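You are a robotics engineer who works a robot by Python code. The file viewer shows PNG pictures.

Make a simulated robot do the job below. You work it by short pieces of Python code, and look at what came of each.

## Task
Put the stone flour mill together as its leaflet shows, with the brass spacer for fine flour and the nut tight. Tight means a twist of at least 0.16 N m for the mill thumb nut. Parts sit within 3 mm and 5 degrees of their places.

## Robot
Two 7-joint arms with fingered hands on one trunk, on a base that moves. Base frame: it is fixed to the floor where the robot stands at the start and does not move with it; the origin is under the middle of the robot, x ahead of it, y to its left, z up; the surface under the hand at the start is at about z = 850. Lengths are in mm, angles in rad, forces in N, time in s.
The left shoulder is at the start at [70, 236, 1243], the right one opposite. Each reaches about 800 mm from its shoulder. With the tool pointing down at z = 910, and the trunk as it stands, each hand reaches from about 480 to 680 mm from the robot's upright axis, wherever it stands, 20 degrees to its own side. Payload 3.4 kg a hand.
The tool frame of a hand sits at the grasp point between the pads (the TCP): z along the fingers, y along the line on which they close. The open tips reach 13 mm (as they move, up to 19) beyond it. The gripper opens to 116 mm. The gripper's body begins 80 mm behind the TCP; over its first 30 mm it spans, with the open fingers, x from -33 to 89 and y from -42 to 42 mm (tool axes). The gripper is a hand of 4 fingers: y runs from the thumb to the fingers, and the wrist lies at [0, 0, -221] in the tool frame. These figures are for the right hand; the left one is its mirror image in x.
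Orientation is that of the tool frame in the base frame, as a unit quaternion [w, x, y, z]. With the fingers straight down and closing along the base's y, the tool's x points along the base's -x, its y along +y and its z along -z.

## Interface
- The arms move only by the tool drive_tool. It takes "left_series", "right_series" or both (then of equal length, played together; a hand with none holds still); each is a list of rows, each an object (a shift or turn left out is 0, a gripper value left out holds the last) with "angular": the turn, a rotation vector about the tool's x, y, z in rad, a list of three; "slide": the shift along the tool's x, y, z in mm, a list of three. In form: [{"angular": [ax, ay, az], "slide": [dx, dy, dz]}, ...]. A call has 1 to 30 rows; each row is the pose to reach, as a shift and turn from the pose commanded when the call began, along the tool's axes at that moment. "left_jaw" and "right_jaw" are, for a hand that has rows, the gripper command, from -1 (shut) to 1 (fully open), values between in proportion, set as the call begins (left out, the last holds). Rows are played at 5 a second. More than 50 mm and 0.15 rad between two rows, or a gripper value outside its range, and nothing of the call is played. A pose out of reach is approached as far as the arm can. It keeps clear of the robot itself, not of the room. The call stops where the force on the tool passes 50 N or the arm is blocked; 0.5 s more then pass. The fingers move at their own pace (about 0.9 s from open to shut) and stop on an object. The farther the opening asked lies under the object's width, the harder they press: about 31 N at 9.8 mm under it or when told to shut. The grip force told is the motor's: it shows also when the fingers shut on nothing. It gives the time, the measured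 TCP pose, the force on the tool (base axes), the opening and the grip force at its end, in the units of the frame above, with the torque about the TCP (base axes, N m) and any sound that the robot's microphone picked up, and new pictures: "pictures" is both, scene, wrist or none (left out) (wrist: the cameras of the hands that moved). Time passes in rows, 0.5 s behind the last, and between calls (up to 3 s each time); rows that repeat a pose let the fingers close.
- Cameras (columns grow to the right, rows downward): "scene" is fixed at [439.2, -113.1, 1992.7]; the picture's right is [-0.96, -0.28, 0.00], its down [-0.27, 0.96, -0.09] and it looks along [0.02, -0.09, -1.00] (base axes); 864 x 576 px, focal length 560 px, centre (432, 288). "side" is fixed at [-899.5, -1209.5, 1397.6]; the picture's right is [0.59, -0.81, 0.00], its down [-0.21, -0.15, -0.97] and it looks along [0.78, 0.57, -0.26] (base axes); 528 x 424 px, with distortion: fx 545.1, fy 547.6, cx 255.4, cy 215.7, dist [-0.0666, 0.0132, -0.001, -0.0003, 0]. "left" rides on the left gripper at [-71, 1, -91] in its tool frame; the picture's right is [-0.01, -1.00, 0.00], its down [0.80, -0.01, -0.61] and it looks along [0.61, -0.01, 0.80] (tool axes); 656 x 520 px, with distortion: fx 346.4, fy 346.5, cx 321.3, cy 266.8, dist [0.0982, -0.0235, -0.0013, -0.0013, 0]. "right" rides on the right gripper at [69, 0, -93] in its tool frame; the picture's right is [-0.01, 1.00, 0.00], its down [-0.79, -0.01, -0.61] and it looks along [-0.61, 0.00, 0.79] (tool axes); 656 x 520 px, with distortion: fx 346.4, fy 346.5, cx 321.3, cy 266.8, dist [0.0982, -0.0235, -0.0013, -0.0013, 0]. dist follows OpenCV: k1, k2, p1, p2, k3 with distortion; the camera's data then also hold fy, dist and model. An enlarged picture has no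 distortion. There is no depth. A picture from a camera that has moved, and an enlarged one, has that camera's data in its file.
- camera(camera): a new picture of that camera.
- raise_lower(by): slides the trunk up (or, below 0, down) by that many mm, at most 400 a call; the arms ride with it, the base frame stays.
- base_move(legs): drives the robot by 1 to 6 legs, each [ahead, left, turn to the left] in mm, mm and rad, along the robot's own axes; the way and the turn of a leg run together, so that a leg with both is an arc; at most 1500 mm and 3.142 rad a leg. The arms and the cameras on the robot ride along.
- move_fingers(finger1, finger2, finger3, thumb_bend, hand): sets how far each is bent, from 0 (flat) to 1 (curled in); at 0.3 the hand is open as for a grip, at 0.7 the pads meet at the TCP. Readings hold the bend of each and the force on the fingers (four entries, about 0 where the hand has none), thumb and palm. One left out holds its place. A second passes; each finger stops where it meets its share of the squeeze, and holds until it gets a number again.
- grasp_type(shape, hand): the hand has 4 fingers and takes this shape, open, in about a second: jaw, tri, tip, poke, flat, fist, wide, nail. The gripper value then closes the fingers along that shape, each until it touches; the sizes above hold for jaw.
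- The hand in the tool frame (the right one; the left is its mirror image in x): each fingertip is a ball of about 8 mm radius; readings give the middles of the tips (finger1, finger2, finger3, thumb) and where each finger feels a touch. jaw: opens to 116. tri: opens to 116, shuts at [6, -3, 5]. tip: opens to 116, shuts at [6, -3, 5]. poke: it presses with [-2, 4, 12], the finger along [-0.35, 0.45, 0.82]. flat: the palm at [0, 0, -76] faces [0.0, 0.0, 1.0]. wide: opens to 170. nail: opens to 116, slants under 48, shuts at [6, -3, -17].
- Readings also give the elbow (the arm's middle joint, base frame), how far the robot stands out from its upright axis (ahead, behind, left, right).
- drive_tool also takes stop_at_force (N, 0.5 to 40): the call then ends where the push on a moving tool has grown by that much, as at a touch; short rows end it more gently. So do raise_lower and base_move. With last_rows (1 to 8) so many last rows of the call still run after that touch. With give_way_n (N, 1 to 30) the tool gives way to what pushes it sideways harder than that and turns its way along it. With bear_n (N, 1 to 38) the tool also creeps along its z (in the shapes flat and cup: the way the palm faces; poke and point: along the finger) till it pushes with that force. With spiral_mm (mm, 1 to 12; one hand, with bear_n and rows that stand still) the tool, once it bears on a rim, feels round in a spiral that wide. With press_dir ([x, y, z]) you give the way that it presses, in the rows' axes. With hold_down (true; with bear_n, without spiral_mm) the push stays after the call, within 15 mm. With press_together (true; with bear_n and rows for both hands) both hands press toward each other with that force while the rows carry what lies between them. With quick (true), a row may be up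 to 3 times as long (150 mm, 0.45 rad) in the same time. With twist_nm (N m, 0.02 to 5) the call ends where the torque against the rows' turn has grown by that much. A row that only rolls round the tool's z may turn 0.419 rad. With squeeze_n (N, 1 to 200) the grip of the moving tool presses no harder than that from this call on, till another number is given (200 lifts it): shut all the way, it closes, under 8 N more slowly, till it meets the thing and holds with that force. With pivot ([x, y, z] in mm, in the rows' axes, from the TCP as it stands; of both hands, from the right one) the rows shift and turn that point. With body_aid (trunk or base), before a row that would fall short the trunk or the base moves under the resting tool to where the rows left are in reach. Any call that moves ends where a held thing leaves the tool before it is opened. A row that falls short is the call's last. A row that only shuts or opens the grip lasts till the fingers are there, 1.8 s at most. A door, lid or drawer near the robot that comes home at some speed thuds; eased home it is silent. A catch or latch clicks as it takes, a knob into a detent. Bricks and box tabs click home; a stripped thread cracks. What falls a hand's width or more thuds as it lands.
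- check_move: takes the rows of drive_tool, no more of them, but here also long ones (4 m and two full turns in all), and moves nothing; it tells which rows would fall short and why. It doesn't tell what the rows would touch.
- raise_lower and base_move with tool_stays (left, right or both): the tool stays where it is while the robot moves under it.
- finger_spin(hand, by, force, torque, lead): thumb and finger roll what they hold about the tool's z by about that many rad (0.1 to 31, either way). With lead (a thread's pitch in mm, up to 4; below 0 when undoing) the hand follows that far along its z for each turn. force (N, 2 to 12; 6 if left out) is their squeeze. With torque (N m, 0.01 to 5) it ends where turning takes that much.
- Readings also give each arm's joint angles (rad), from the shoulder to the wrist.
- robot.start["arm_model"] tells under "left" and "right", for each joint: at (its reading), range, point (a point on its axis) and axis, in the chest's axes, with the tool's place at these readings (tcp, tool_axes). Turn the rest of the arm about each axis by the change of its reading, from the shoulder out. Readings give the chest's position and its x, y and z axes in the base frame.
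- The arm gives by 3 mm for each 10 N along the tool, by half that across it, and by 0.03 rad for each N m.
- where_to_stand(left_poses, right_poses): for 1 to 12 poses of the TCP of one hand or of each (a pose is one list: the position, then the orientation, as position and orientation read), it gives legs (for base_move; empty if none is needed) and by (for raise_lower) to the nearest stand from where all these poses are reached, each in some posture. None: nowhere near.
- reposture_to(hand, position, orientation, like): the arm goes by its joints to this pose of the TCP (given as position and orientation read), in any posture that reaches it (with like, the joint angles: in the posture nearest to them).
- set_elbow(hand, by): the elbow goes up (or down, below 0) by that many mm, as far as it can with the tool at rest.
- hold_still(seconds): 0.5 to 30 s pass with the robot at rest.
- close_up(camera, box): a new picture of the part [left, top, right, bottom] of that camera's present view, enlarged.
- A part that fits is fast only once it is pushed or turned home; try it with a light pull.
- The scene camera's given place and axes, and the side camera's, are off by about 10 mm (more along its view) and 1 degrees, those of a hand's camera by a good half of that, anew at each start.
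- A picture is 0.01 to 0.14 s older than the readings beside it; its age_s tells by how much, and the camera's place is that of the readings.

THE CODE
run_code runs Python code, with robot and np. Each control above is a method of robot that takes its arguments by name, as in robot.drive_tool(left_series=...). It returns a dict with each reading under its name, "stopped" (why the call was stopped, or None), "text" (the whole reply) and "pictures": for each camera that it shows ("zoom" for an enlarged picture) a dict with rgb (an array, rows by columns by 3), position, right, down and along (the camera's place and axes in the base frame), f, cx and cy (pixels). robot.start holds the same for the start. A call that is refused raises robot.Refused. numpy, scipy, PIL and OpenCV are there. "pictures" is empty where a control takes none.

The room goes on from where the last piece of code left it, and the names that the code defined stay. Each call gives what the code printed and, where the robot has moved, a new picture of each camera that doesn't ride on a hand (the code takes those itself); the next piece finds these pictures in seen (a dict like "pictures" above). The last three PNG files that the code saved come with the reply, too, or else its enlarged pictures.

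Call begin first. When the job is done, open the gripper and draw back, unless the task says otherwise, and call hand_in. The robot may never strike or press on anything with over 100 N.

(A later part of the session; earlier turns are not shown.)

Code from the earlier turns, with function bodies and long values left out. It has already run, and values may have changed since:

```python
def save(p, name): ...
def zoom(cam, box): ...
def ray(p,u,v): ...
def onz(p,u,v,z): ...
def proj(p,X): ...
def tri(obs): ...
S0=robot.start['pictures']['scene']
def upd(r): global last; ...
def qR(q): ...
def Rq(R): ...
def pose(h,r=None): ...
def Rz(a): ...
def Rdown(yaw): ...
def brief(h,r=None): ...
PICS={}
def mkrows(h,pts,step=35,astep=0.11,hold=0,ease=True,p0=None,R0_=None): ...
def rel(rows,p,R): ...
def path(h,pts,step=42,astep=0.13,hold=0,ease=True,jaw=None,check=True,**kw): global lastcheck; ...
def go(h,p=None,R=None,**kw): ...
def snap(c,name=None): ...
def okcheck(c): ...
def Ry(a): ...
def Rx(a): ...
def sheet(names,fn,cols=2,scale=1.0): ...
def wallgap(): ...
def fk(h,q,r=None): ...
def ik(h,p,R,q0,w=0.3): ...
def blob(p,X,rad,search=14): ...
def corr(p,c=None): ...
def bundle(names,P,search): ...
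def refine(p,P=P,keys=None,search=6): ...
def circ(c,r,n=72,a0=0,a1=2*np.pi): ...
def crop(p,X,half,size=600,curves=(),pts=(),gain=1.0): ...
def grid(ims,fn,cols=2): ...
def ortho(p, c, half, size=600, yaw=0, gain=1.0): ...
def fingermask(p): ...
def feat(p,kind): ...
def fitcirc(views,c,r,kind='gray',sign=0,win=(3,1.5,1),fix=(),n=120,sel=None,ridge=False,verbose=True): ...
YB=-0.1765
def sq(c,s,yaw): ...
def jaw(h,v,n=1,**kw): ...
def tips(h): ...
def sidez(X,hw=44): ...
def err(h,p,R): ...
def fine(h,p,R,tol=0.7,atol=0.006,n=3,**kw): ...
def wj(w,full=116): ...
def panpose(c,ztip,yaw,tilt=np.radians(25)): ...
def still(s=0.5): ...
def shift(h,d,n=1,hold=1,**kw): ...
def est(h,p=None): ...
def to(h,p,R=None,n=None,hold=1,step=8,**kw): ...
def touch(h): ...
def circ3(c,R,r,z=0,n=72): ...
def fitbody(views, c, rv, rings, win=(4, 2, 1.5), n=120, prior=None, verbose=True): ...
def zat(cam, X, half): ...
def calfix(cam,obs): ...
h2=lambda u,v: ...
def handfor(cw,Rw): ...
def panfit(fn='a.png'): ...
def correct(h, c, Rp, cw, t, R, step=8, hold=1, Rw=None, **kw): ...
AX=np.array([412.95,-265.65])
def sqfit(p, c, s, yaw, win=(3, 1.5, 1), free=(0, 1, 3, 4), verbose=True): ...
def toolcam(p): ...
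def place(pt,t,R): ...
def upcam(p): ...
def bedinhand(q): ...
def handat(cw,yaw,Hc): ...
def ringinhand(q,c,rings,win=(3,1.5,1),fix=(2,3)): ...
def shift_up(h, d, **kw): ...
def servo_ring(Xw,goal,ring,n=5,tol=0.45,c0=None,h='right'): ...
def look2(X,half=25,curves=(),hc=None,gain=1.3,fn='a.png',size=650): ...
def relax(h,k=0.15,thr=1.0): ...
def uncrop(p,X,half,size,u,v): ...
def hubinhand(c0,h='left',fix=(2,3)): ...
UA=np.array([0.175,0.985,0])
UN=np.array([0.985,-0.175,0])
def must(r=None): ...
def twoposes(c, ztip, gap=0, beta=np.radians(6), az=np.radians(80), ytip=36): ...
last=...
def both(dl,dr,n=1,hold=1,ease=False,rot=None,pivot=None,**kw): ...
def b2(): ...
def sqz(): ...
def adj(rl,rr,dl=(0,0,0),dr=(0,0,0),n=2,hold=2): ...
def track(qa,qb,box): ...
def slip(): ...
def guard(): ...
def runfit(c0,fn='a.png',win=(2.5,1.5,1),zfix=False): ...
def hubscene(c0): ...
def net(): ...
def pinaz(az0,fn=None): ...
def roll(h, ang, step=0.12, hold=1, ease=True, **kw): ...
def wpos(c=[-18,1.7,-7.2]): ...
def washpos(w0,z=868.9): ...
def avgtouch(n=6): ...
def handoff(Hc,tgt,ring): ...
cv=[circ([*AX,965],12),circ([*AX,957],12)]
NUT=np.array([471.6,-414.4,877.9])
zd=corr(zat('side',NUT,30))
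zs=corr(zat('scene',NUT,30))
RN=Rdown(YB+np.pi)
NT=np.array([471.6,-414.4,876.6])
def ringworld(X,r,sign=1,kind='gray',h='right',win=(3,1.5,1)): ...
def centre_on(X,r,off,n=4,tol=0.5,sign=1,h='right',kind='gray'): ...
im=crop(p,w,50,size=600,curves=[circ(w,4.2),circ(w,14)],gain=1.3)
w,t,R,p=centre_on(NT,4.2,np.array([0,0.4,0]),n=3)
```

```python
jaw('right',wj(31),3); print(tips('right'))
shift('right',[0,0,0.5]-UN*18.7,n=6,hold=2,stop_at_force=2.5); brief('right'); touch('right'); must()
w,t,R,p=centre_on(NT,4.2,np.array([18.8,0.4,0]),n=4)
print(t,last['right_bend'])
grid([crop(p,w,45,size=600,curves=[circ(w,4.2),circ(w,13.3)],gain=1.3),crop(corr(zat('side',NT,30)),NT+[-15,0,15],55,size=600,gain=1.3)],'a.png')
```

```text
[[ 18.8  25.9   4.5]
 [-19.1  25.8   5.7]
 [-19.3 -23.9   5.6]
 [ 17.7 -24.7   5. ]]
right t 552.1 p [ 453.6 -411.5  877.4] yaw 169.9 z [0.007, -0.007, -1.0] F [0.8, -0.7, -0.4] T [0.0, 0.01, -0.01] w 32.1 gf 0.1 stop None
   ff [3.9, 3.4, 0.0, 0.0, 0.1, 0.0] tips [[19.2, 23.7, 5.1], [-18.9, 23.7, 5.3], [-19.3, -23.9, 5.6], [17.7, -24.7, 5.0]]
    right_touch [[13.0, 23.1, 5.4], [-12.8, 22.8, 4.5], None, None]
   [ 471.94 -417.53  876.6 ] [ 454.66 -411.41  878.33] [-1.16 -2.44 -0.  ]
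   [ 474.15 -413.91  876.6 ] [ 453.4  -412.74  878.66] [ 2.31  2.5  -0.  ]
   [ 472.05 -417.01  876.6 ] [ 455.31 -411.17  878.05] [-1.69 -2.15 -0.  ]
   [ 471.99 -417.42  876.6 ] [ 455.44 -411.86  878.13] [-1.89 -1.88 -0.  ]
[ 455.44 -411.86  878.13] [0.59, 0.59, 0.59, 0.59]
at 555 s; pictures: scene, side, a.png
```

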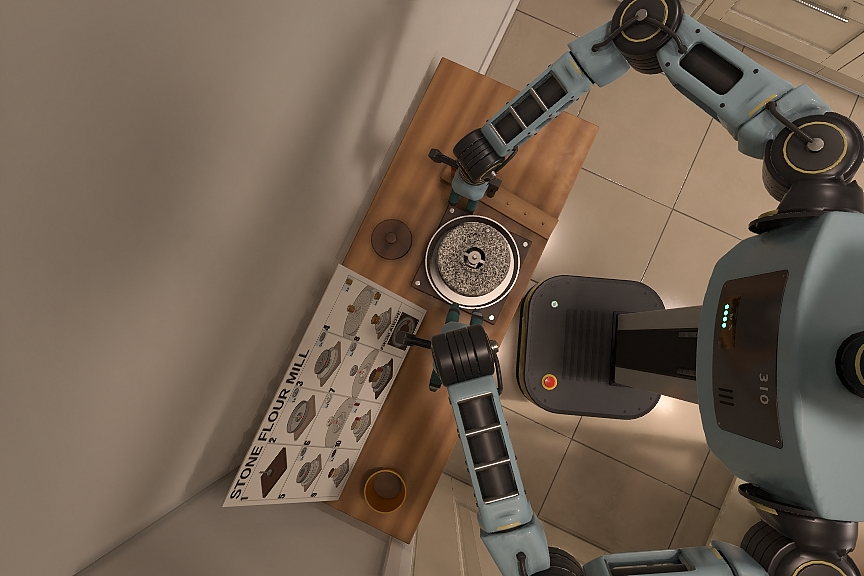

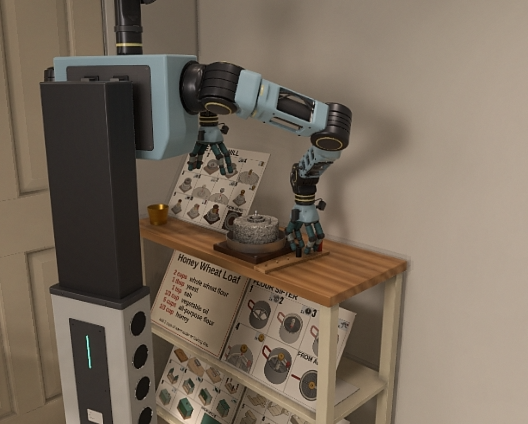

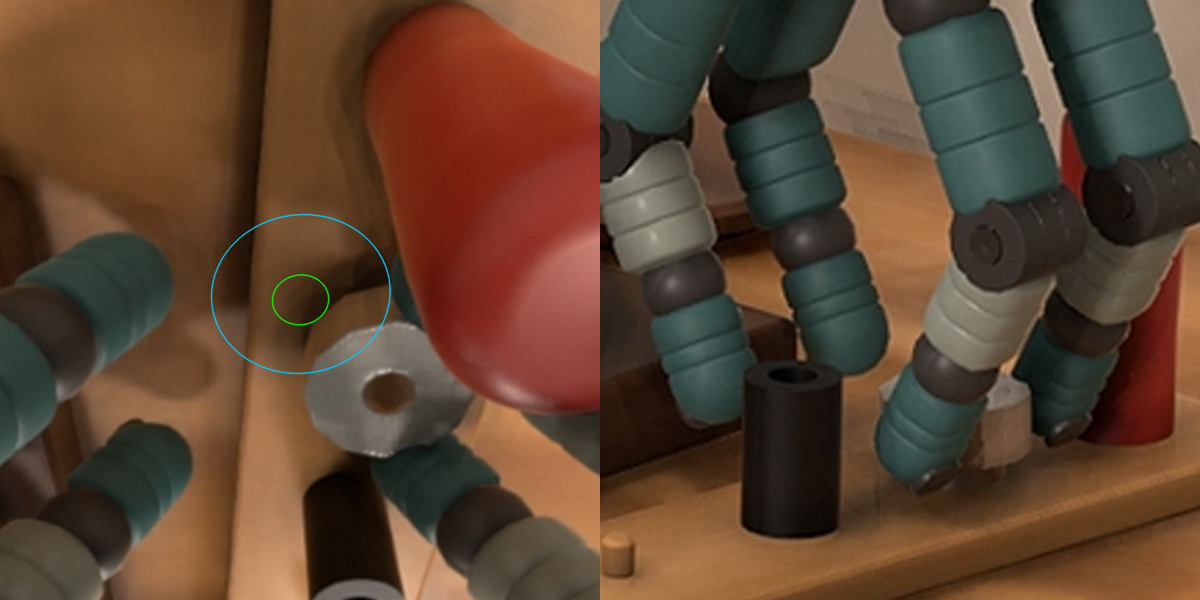

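```python
r=robot.hold_still(seconds=0.5)
print(r['text'])
```

```text
t: 555.2
left_position: [406.6, -90.8, 1089.6]
left_orientation: [0.004, -0.003, 1.0, 0.001]
left_ft_force: [-0.5, 0.9, 0.4]
left_mean force: [-0.13, -0.02, 0.24]
left_torque: [-0.01, 0.02, -0.02]
left_grip_width: 115.5
left_finger_force: 0.0
left_shape: jaw
left_bend: [0.3, 0.3, 0.3, 0.3]
left_finger forces: [0.0, 0.0, 0.0, 0.0, 0.0, 0.0]
left_fingertips: [[-19.1, 66.2, 3.6], [18.5, 66.3, 3.8], [19.3, -65.8, 5.2], [-17.5, -65.6, 4.7]]
left_joint angles: [1.429, 0.361, -1.524, 1.593, -1.71, 1.564, -0.517]
left_elbow: [229.4, 157.8, 1316.7]
right_position: [454.7, -412.7, 878.1]
right_orientation: [0.004, 0.996, -0.088, 0.004]
right_ft_force: [-0.2, 0.0, -0.1]
right_mean force: [0.27, 0.2, -0.18]
right_torque: [0.04, -0.01, 0.03]
right_grip_width: 32.6
right_finger_force: 0.1
right_shape: jaw
right_bend: [0.59, 0.59, 0.59, 0.59]
right_finger forces: [3.5, 3.6, 0.1, 0.0, 0.0, 0.0]
right_fingertips: [[18.8, 23.8, 4.0], [-18.9, 23.7, 5.3], [-19.3, -23.9, 5.6], [17.7, -24.7, 5.0]]
right_touch: [[12.8, 21.5, 4.3], [-13.3, 22.6, 4.1], -, -]
right_joint angles: [1.079, 0.923, -1.696, 1.506, -1.88, 1.044, -0.527]
right_elbow: [261.2, -588.6, 1262.3]
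trunk travel left (down, up): [-859.0, 81.0]
robot x, y, heading: [-49.0, -202.8, 0.18]
stands out: [563.0, 263.0, 365.0, 505.0]
chest position: [-43.0, -201.4, 1352.1]
chest axes: [[0.9841, 0.1778, -0.003], [-0.1778, 0.9841, 0.0009], [0.0031, -0.0004, 1.0]]
at 555 s; pictures: scene, side
```

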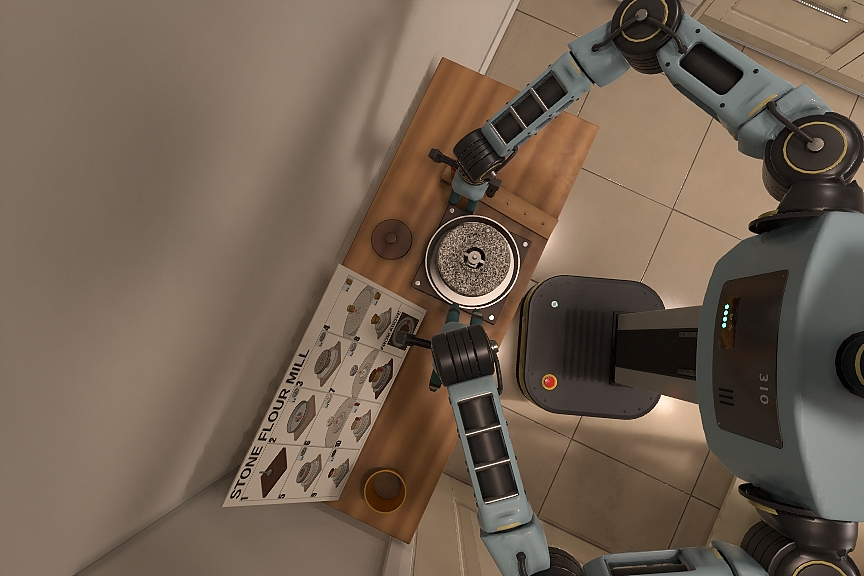

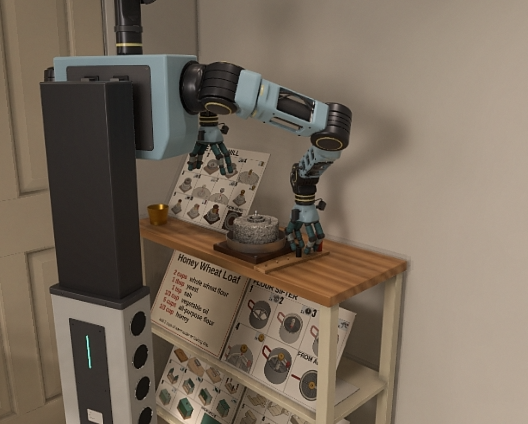

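```python
p=snap('right'); save(p,'a.png')
z=zat('side',np.array([440,-410,880.]),100); save(z,'b.png')
z=zat('scene',np.array([400,-400,862.]),160); save(z,'c.png')
```

```text
at 555 s; pictures: a.png, b.png, c.png
```

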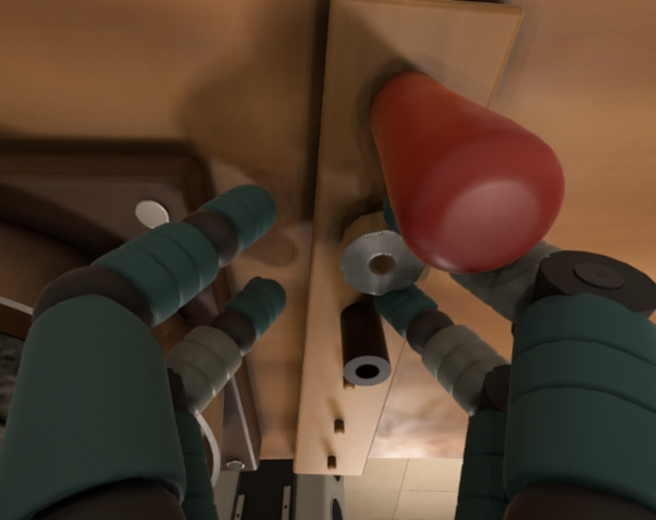

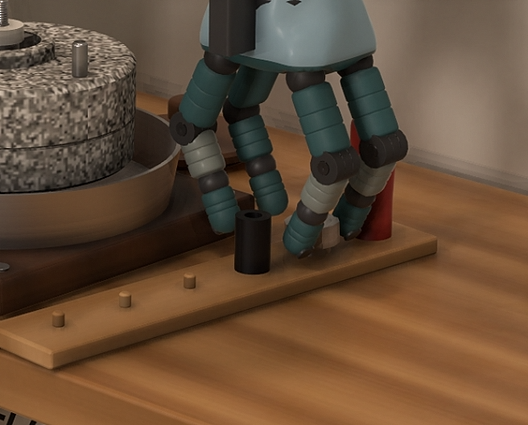

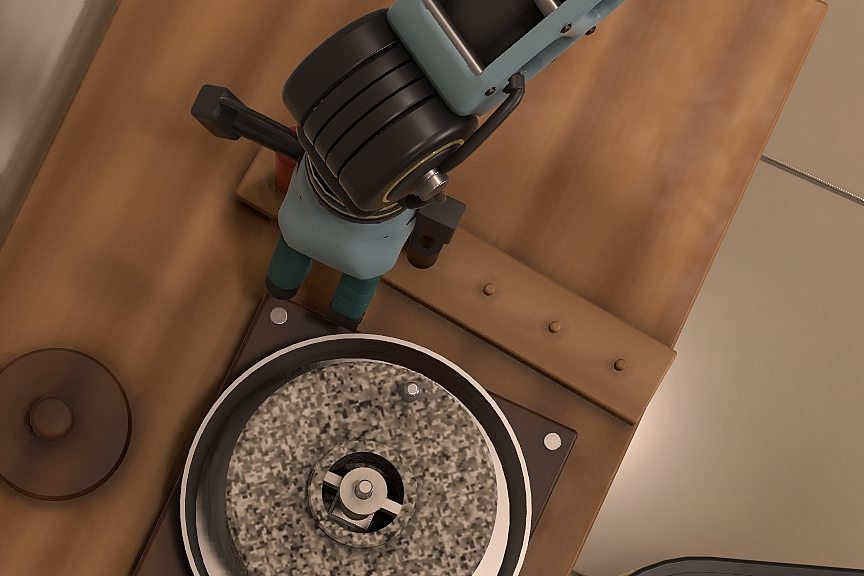

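```python
zs=corr(zat('scene',np.array([400,-400,862.]),160))
s0=dict(S0); s0['hand']='scene'; s0=corr(s0)
c=np.array([400,-400,862.])
a=ortho(s0,c,180,size=720,yaw=YB,gain=1.2); b=ortho(zs,c,180,size=720,yaw=YB,gain=1.2)
grid([a,b],'a.png')
print(list(PICS.keys()))
```

```text
['L1', 'L2', 'L3', 'L4', 'L5', 'L6', 'L7', 'L8', 'L9', 'R1', 'R6', 'R7', 'R8', 'R10', 'R11', 'R12', 'R13', 'R14', 'R15', 'R16', 'L0', 'R0', 'R20', 'R21', 'R22', 'R23', 'P1', 'B1', 'B2', 'B5', 'B6', 'B7', 'S1', 'U1', 'U2', 'U3']
at 555 s; pictures: a.png
```

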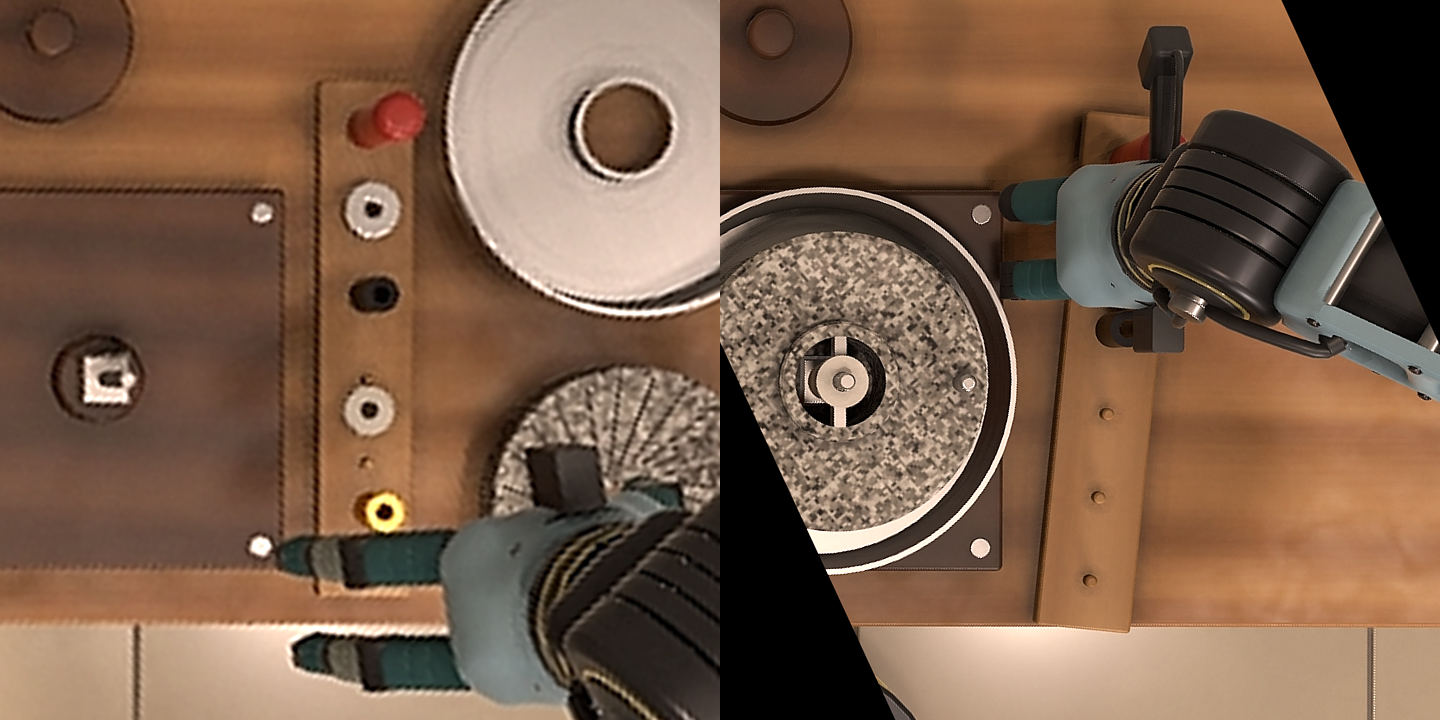

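```python
UN3=np.r_[UN[:2],0]; UA3=np.r_[UA[:2],0]
shift('right',UN3*16.5,n=8,hold=1,stop_at_force=8); brief('right'); touch('right'); must()
shift('right',UA3*12,n=6,hold=1,stop_at_force=8); brief('right'); touch('right'); must()
zs=corr(zat('scene',np.array([400,-400,862.]),160))
p=snap('right')
b=ortho(zs,c,180,size=720,yaw=YB,gain=1.2)
grid([a,b],'a.png'); save(p,'b.png')
```

```text
right t 557.2 p [ 471.6 -416.2  877.9] yaw 169.8 z [0.006, -0.005, -1.0] F [-0.7, -0.6, 0.5] T [-0.04, 0.03, 0.0] w 32.8 gf 0.1 stop None
   ff [3.3, 3.9, 0.0, 0.0, 0.0, 0.0] tips [[18.8, 23.8, 4.0], [-18.9, 23.7, 5.3], [-19.3, -23.9, 5.6], [17.7, -24.7, 5.0]]
    right_touch [[12.4, 21.9, 4.9], [-13.0, 23.2, 4.1], None, None]
right t 559.1 p [ 472.2 -404.6  876.2] yaw 170.0 z [0.007, -0.007, -1.0] F [0.4, -0.6, 1.1] T [-0.01, 0.0, -0.02] w 32.5 gf 0.0 stop None
   ff [3.8, 3.6, 0.2, 0.0, 0.0, 0.0] tips [[18.8, 23.8, 4.0], [-18.6, 23.8, 4.1], [-19.3, -23.9, 5.6], [17.7, -24.7, 5.0]]
    right_touch [[13.2, 22.1, 3.8], [-12.4, 23.2, 3.7], None, None]
at 559 s; pictures: scene, side, a.png, b.png
```

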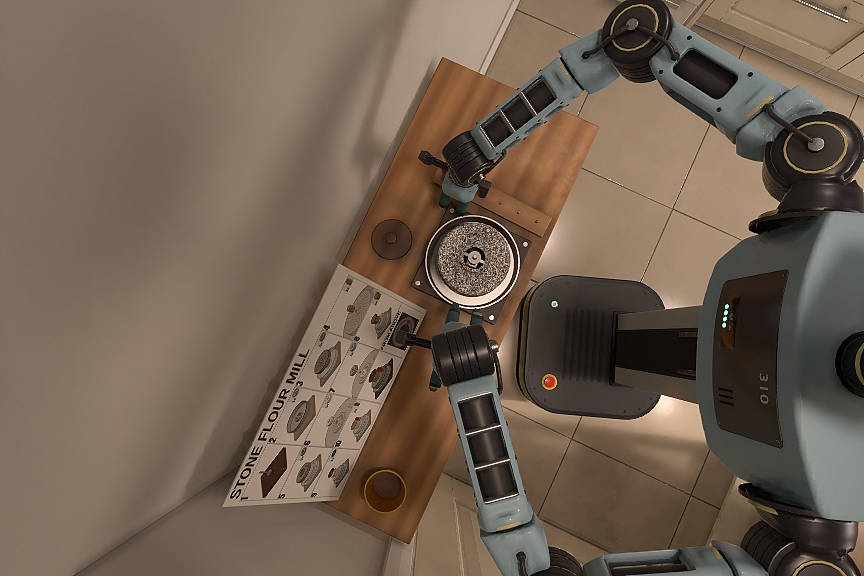

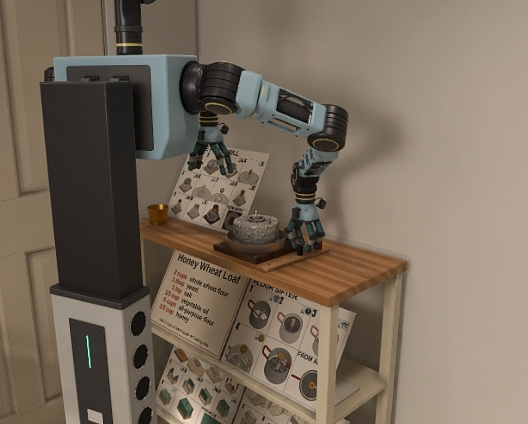

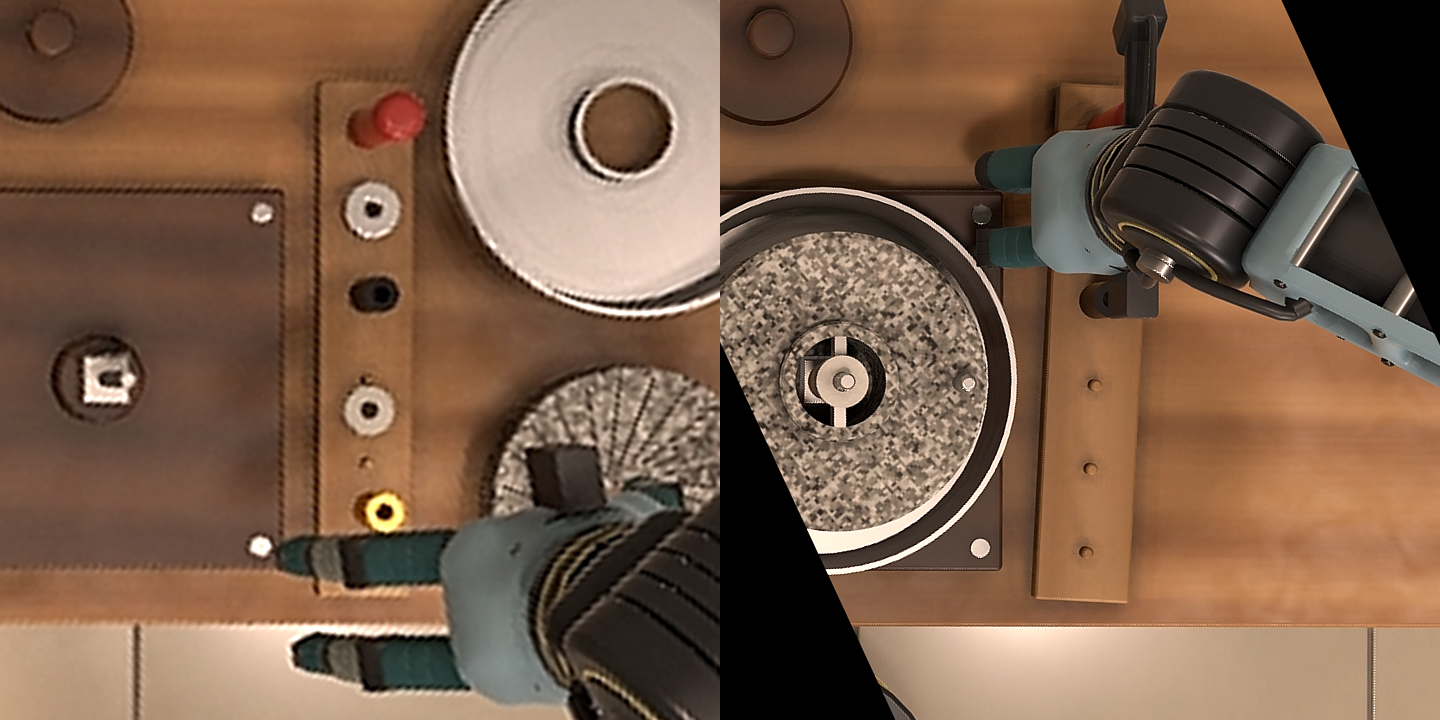

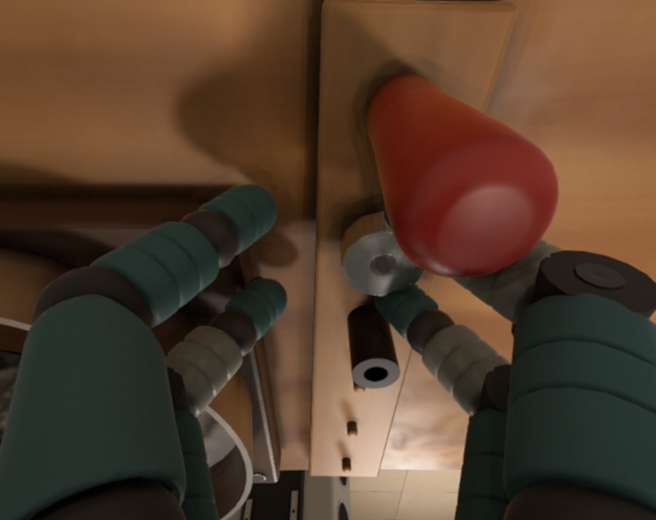

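```python
r=upd(robot.move_fingers(finger1=0.56,finger2=0.69,hand='right')); brief('right'); touch('right')
p=snap('right'); save(p,'b.png')
z=zat('side',np.array([460,-410,880.]),80); save(z,'a.png')
```

```text
right t 560.7 p [ 472.1 -404.5  876.3] yaw 170.0 z [0.007, -0.007, -1.0] F [-0.3, -0.5, -0.4] T [-0.01, 0.0, 0.01] w 36.0 gf 0.5 stop None
   ff [0.8, 0.6, 0.1, 0.0, 0.1, 0.0] tips [[18.3, 26.7, 4.4], [-19.2, 6.5, 5.7], [-19.3, -23.9, 5.6], [17.7, -24.7, 5.0]]
    right_touch [[14.1, 21.0, 3.5], [-12.0, 10.0, 0.1], None, None]
at 561 s; pictures: scene, side, b.png, a.png
```

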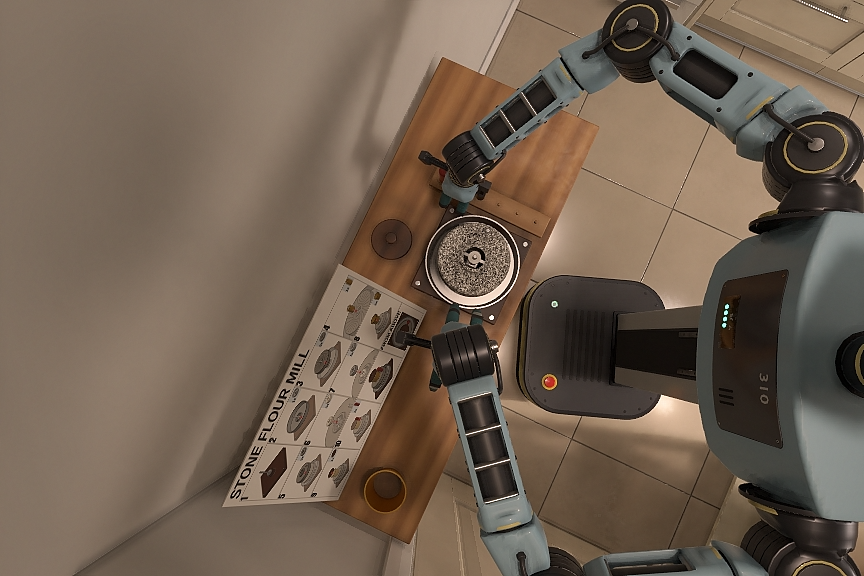

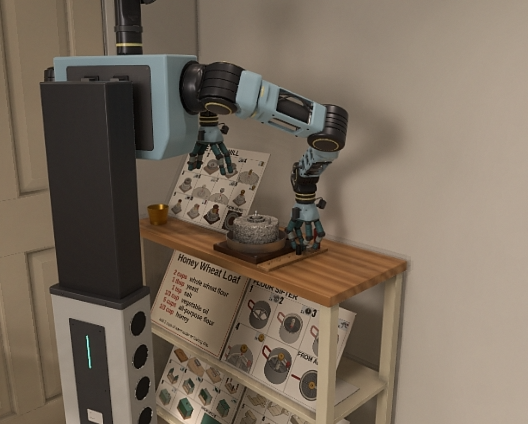

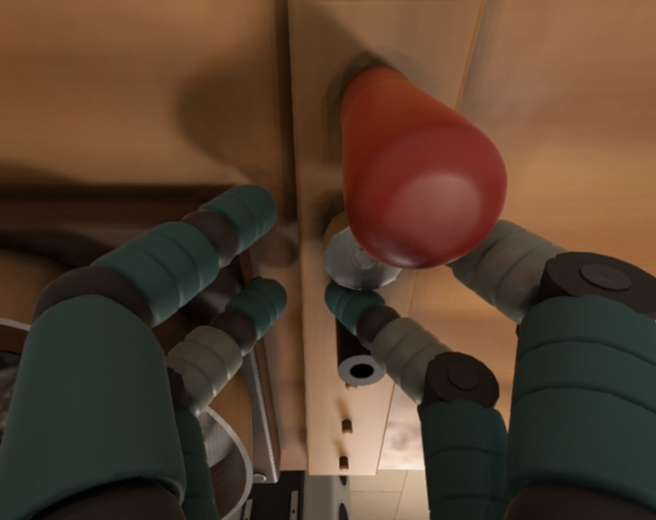

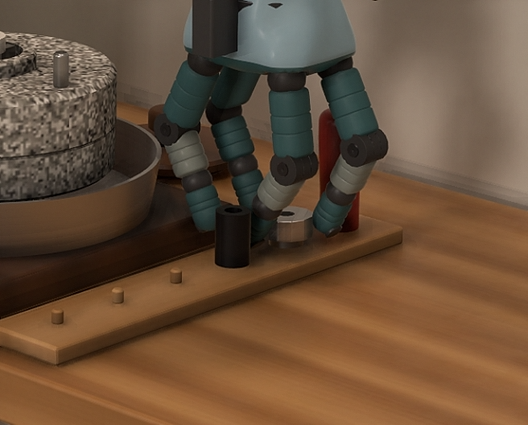

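```python
r=upd(robot.move_fingers(finger1=0.52,hand='right')); touch('right')
shift('right',[0,0,5],n=3,hold=1,stop_at_force=6); touch('right'); must()
shift('right',[0,0,12],n=4,hold=1,stop_at_force=6); touch('right'); brief('right'); must()
p=snap('right'); save(p,'b.png')
z=zat('side',np.array([460,-410,880.]),80); save(z,'a.png')
```

```text
ff [0.0, 0.3, 0.3, 0.0, 0.0, 0.1] tips [[18.8, 33.0, 4.3], [-19.0, 3.3, 5.2], [-19.3, -23.9, 5.6], [17.7, -24.7, 5.0]]
    right_touch [None, None, [-18.7, -31.7, 6.9], None]
   ff [0.0, 0.3, 0.0, 0.1, 0.1, 0.0] tips [[18.8, 33.0, 4.3], [-19.0, 3.3, 5.2], [-19.3, -23.9, 5.6], [17.7, -24.7, 5.0]]
   ff [0.0, 0.1, 0.1, 0.0, 0.0, 0.0] tips [[18.7, 34.1, 5.5], [-19.0, 3.3, 5.2], [-19.3, -23.9, 5.6], [17.7, -24.7, 5.0]]
right t 564.2 p [ 473.5 -404.4  894.6] yaw 170.0 z [0.008, -0.005, -1.0] F [0.8, 0.2, -0.3] T [0.0, 0.02, 0.0] w 43.2 gf 0.1 stop None
at 564 s; pictures: scene, side, b.png, a.png
```

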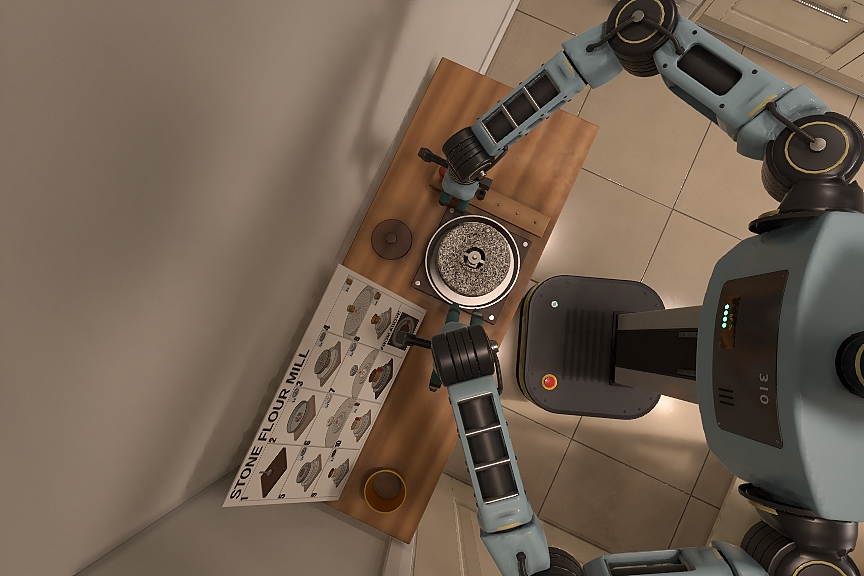

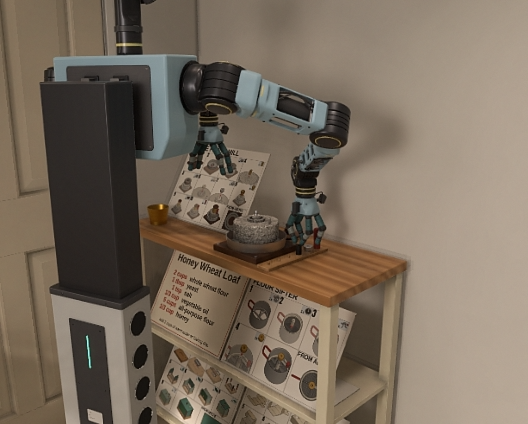

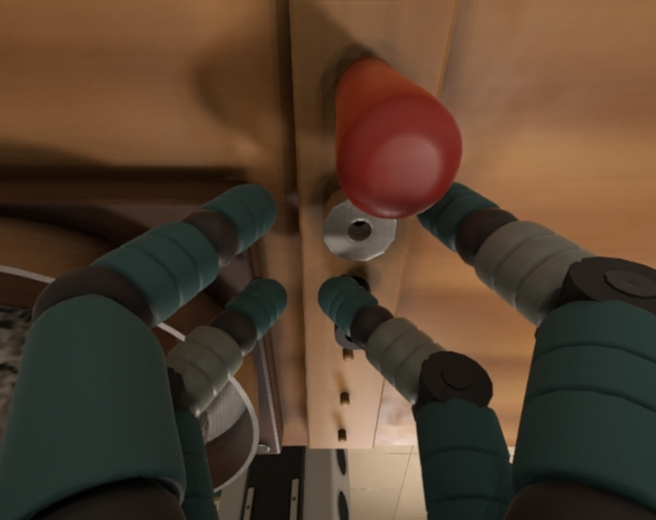

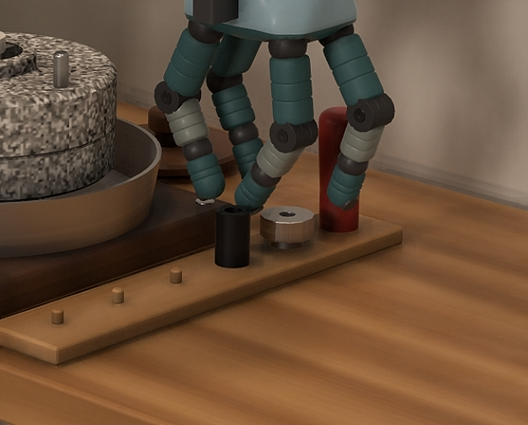

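```python
shift('right',[0,0,70],n=8,hold=1,stop_at_force=8); brief('right'); must()
r=upd(robot.grasp_type(shape='tip',hand='right')); touch('right'); print(r['right_bend'],r['right_grip_width'])
for w in (60,36,26,15):
    jaw('right',wj(w),n=3); print(w,last['right_grip_width'],last['right_bend']); touch('right')
    if w==26:
        p=snap('right'); save(p,'b.png')
        z=zat('side',pose('right')[0],80); save(z,'a.png')
```

```text
right t 567.5 p [ 474.3 -405.2  963.5] yaw 170.0 z [0.007, -0.007, -1.0] F [0.3, 1.2, 0.3] T [0.02, 0.0, -0.01] w 43.2 gf 0.0 stop None
   ff [0.0, 0.1, 0.0, 0.1, 0.0, 0.0] tips [[18.9, 63.6, 4.4], [-19.0, 63.6, 6.0], [-19.3, -65.2, 4.3], [17.4, -65.0, 5.3]]
[0.31, 0.31, 0.31, 0.3] 115.6
60 61.1 [0.49, 0.49, 0.49, 0.49]
   ff [0.0, 0.0, 0.0, 0.0, 0.0, 0.0] tips [[18.5, 37.8, 4.8], [-18.9, 39.4, 4.6], [-19.2, -37.2, 4.4], [17.9, -39.0, 5.6]]
36 36.7 [0.58, 0.58, 0.58, 0.57]
   ff [0.1, 0.0, 0.1, 0.0, 0.0, 0.1] tips [[19.0, 27.0, 4.5], [-18.7, 26.1, 4.3], [-19.3, -25.9, 3.5], [17.3, -26.2, 5.3]]
26 27.1 [0.61, 0.61, 0.61, 0.61]
   ff [0.0, 0.1, 0.0, 0.0, 0.0, 0.0] tips [[19.0, 21.8, 5.0], [-18.6, 22.0, 5.2], [-19.1, -21.5, 4.2], [17.7, -21.4, 5.1]]
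15 15.8 [0.65, 0.65, 0.65, 0.65]
   ff [0.0, 0.0, 0.0, 0.1, 0.0, 0.1] tips [[18.6, 15.9, 4.0], [-18.9, 15.6, 4.5], [-19.1, -15.9, 4.4], [18.0, -16.0, 4.7]]
at 574 s; pictures: scene, side, b.png, a.png
```

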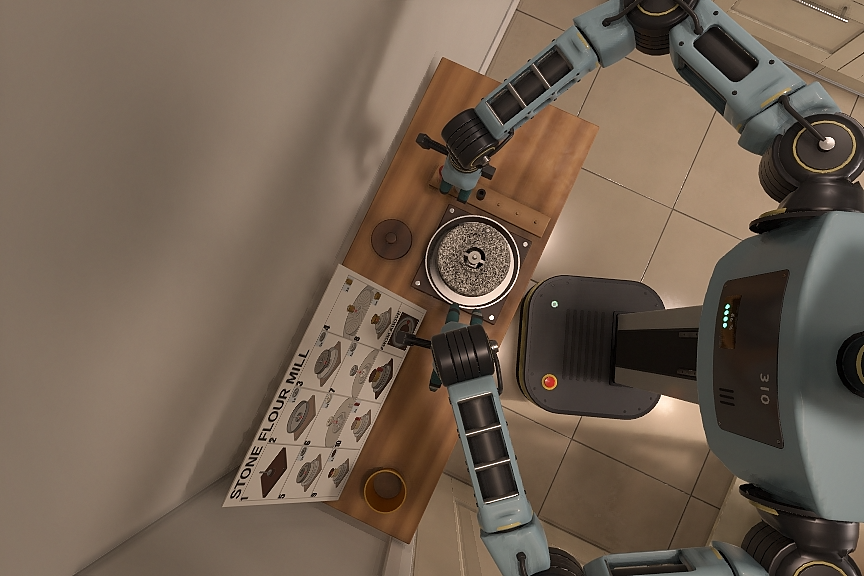

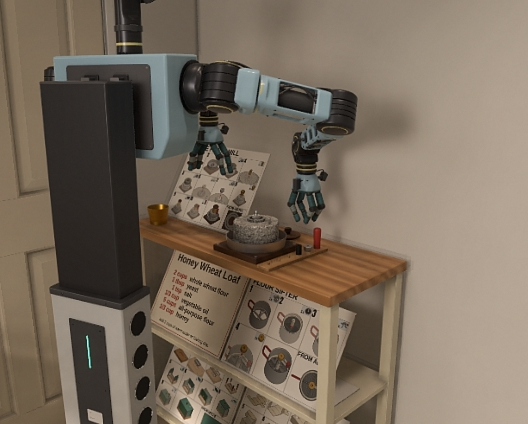

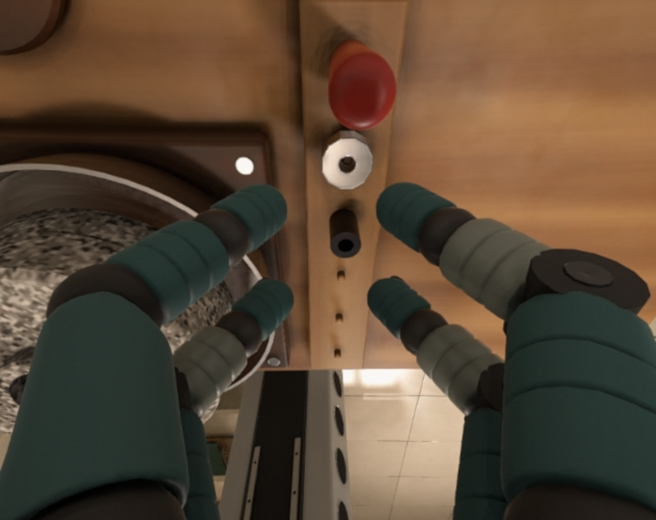

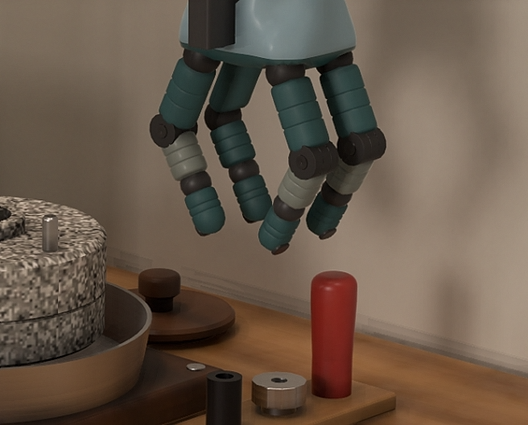

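```python
r=upd(robot.grasp_type(shape='jaw',hand='right'))
jaw('right',wj(46),n=3)
X=np.array([469.5,-419.3,878.])
zr=corr(zat('right',X,50)); zs=corr(zat('side',X,50))
o=fitcirc([zr],X,13.2,'gray',1,win=(4,2,1),fix=(2,3)); print(o)
cv=[circ(o[:3],13.2),circ(o[:3],4.2)]
grid([crop(zr,X,50,size=650,curves=cv,gain=1.2),crop(zs,X,50,size=650,curves=cv,gain=1.2)],'a.png')
```

```text
  circle [ 472.88 -416.53  878.     13.2 ] n 104 med 0.32
[ 472.88 -416.53  878.     13.2 ]
at 577 s; pictures: scene, side, a.png
```

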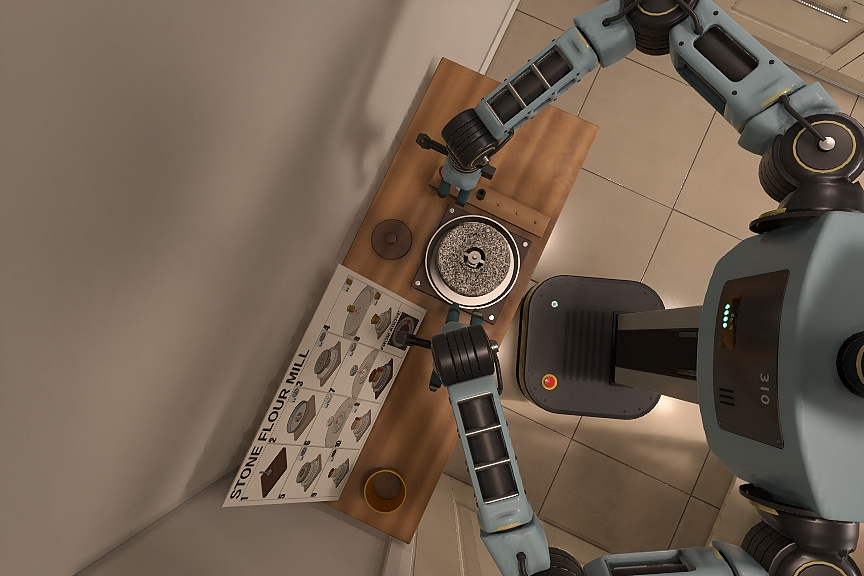

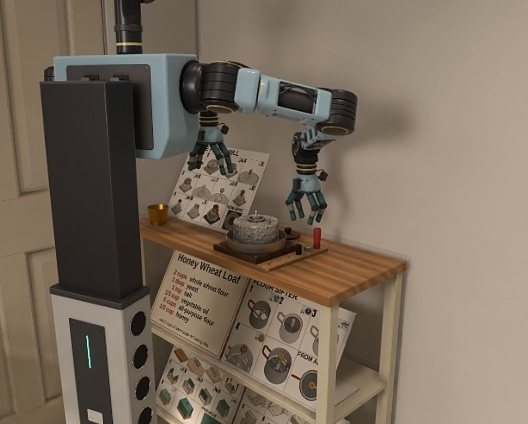

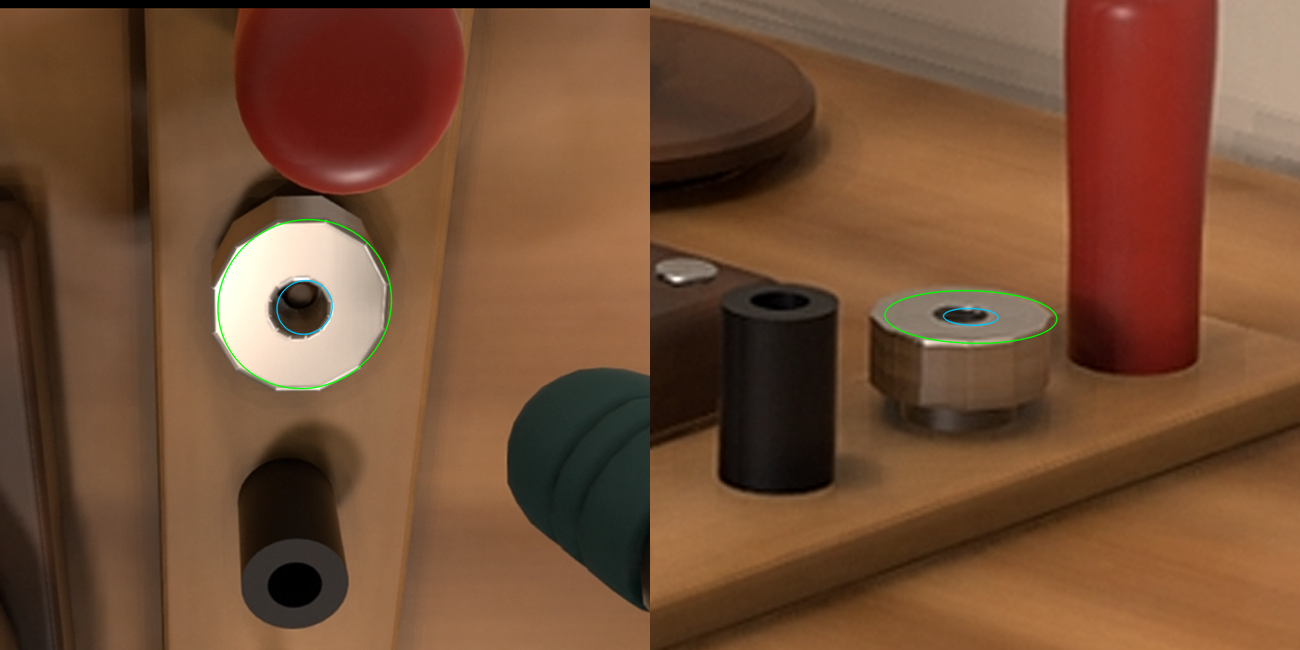

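```python
NT=np.array([472.5,-415.8,878.]); RN=Rdown(np.radians(169))
OFF=np.array([18.4,0,0])
tgt=NT-RN@OFF; tgt[2]=935
to('right',tgt,RN,step=8,stop_at_force=8); must()
tgt[2]=902
to('right',tgt,RN,step=6,stop_at_force=8); must(); touch('right')
w,t,R,p=centre_on(NT,13.0,OFF,n=4,tol=0.5)
cv=[circ(w,13.0),circ(w,4.2)]
zs=corr(zat('side',NT,50))
grid([crop(p,NT,45,size=650,curves=cv,gain=1.2),crop(zs,NT+[0,0,10],55,size=650,gain=1.2)],'a.png'); brief('right')
```

```text
ff [0.1, 0.0, 0.1, 0.0, 0.0, 0.1] tips [[19.1, 31.1, 4.7], [-19.6, 30.6, 6.0], [-19.4, -30.3, 5.8], [18.7, -32.1, 4.5]]
   [ 473.95 -415.    878.  ] [ 454.44 -411.34  902.64] [ 1.45 -0.14 -0.  ]
   [ 474.45 -414.79  878.  ] [ 455.67 -410.86  902.71] [ 0.72 -0.41 -0.  ]
   [ 473.96 -415.19  878.  ] [ 456.44 -411.99  902.6 ] [-0.54  0.31 -0.  ]
   [ 473.25 -415.55  878.  ] [ 455.23 -411.58  902.75] [-0.05 -0.46 -0.  ]
right t 582.2 p [ 456.  -411.   903.2] yaw 169.0 z [0.002, 0.002, -1.0] F [0.6, -0.4, -0.3] T [-0.02, 0.0, -0.02] w 47.0 gf 0.0 stop None
at 582 s; pictures: scene, side, a.png
```

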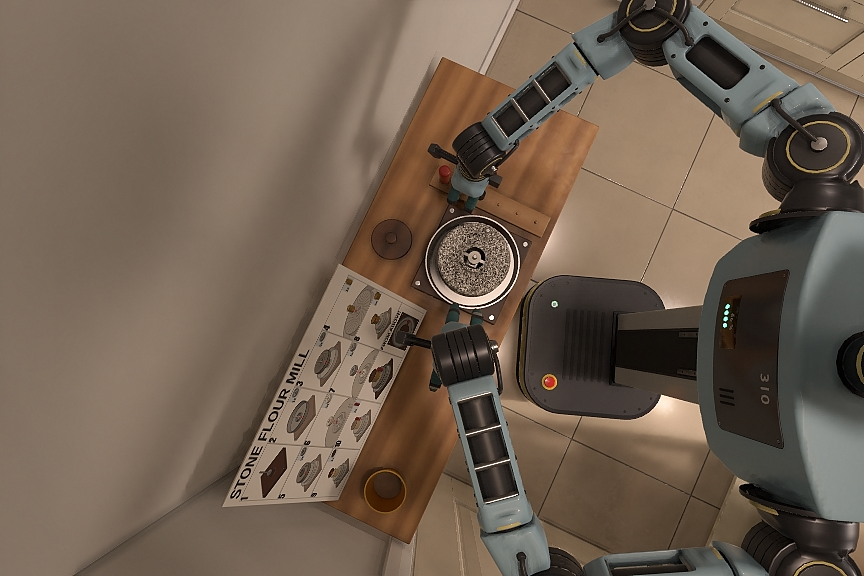

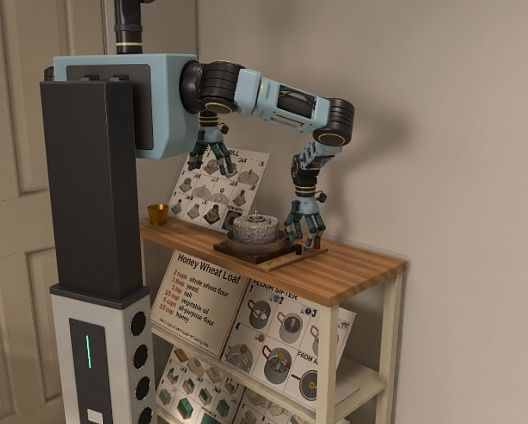

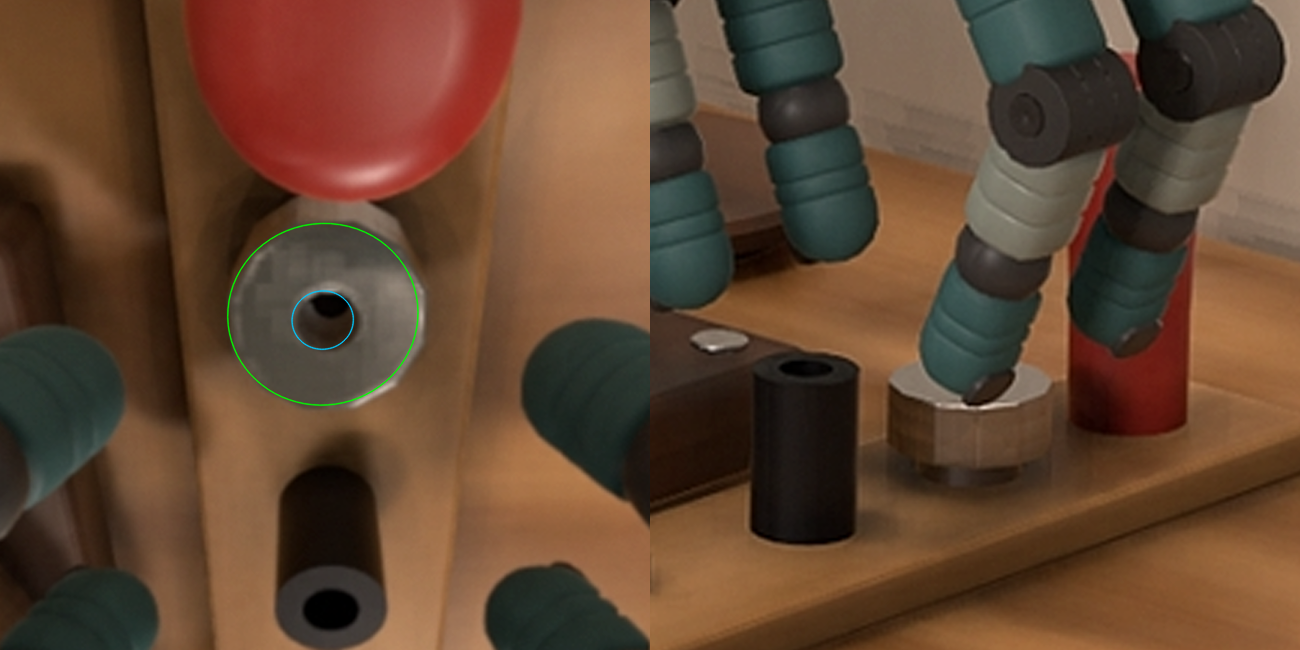

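```python
jaw('right',wj(37),n=2); touch('right')
t,R=est('right')
d=np.array([-0.2,-0.7,0]); 
shift('right',d+[0,0,888-t[2]],n=5,hold=1,stop_at_force=5); must(); touch('right')
t,R=est('right')
shift('right',[0,0,876.8-t[2]],n=5,hold=1,stop_at_force=5); must(); touch('right'); brief('right')
q=snap('right'); t,R=est('right',q); print(t)
zr=zat('right',NT,40); tc=toolcam(zr); 
zs=corr(zat('side',NT,50))
cc=np.array([18.4,0,t[2]+1.3-878])
grid([crop(tc,cc,35,size=650,curves=[circ(cc,13),circ(cc,4.2)],gain=1.2),crop(zs,NT+[0,0,5],50,size=650,gain=1.3)],'a.png')
```

```text
ff [0.0, 0.1, 0.0, 0.0, 0.0, 0.0] tips [[19.6, 26.5, 3.4], [-18.9, 25.9, 4.6], [-19.0, -26.1, 4.1], [17.9, -26.4, 4.5]]
   ff [0.0, 0.1, 0.1, 0.1, 0.0, 0.1] tips [[19.6, 26.5, 3.4], [-18.9, 25.9, 4.6], [-19.0, -26.1, 4.1], [17.9, -26.4, 4.5]]
   ff [0.0, 0.0, 0.1, 0.0, 0.0, 0.0] tips [[19.6, 26.5, 3.4], [-18.9, 25.9, 4.6], [-19.0, -26.1, 4.1], [17.9, -26.4, 4.5]]
right t 586.1 p [ 456.6 -412.6  877.5] yaw 168.9 z [0.0, 0.004, -1.0] F [0.8, -0.1, 0.0] T [0.0, 0.03, 0.0] w 38.1 gf 0.1 stop None
[ 456.2  -412.51  878.19]
at 586 s; pictures: scene, side, a.png
```

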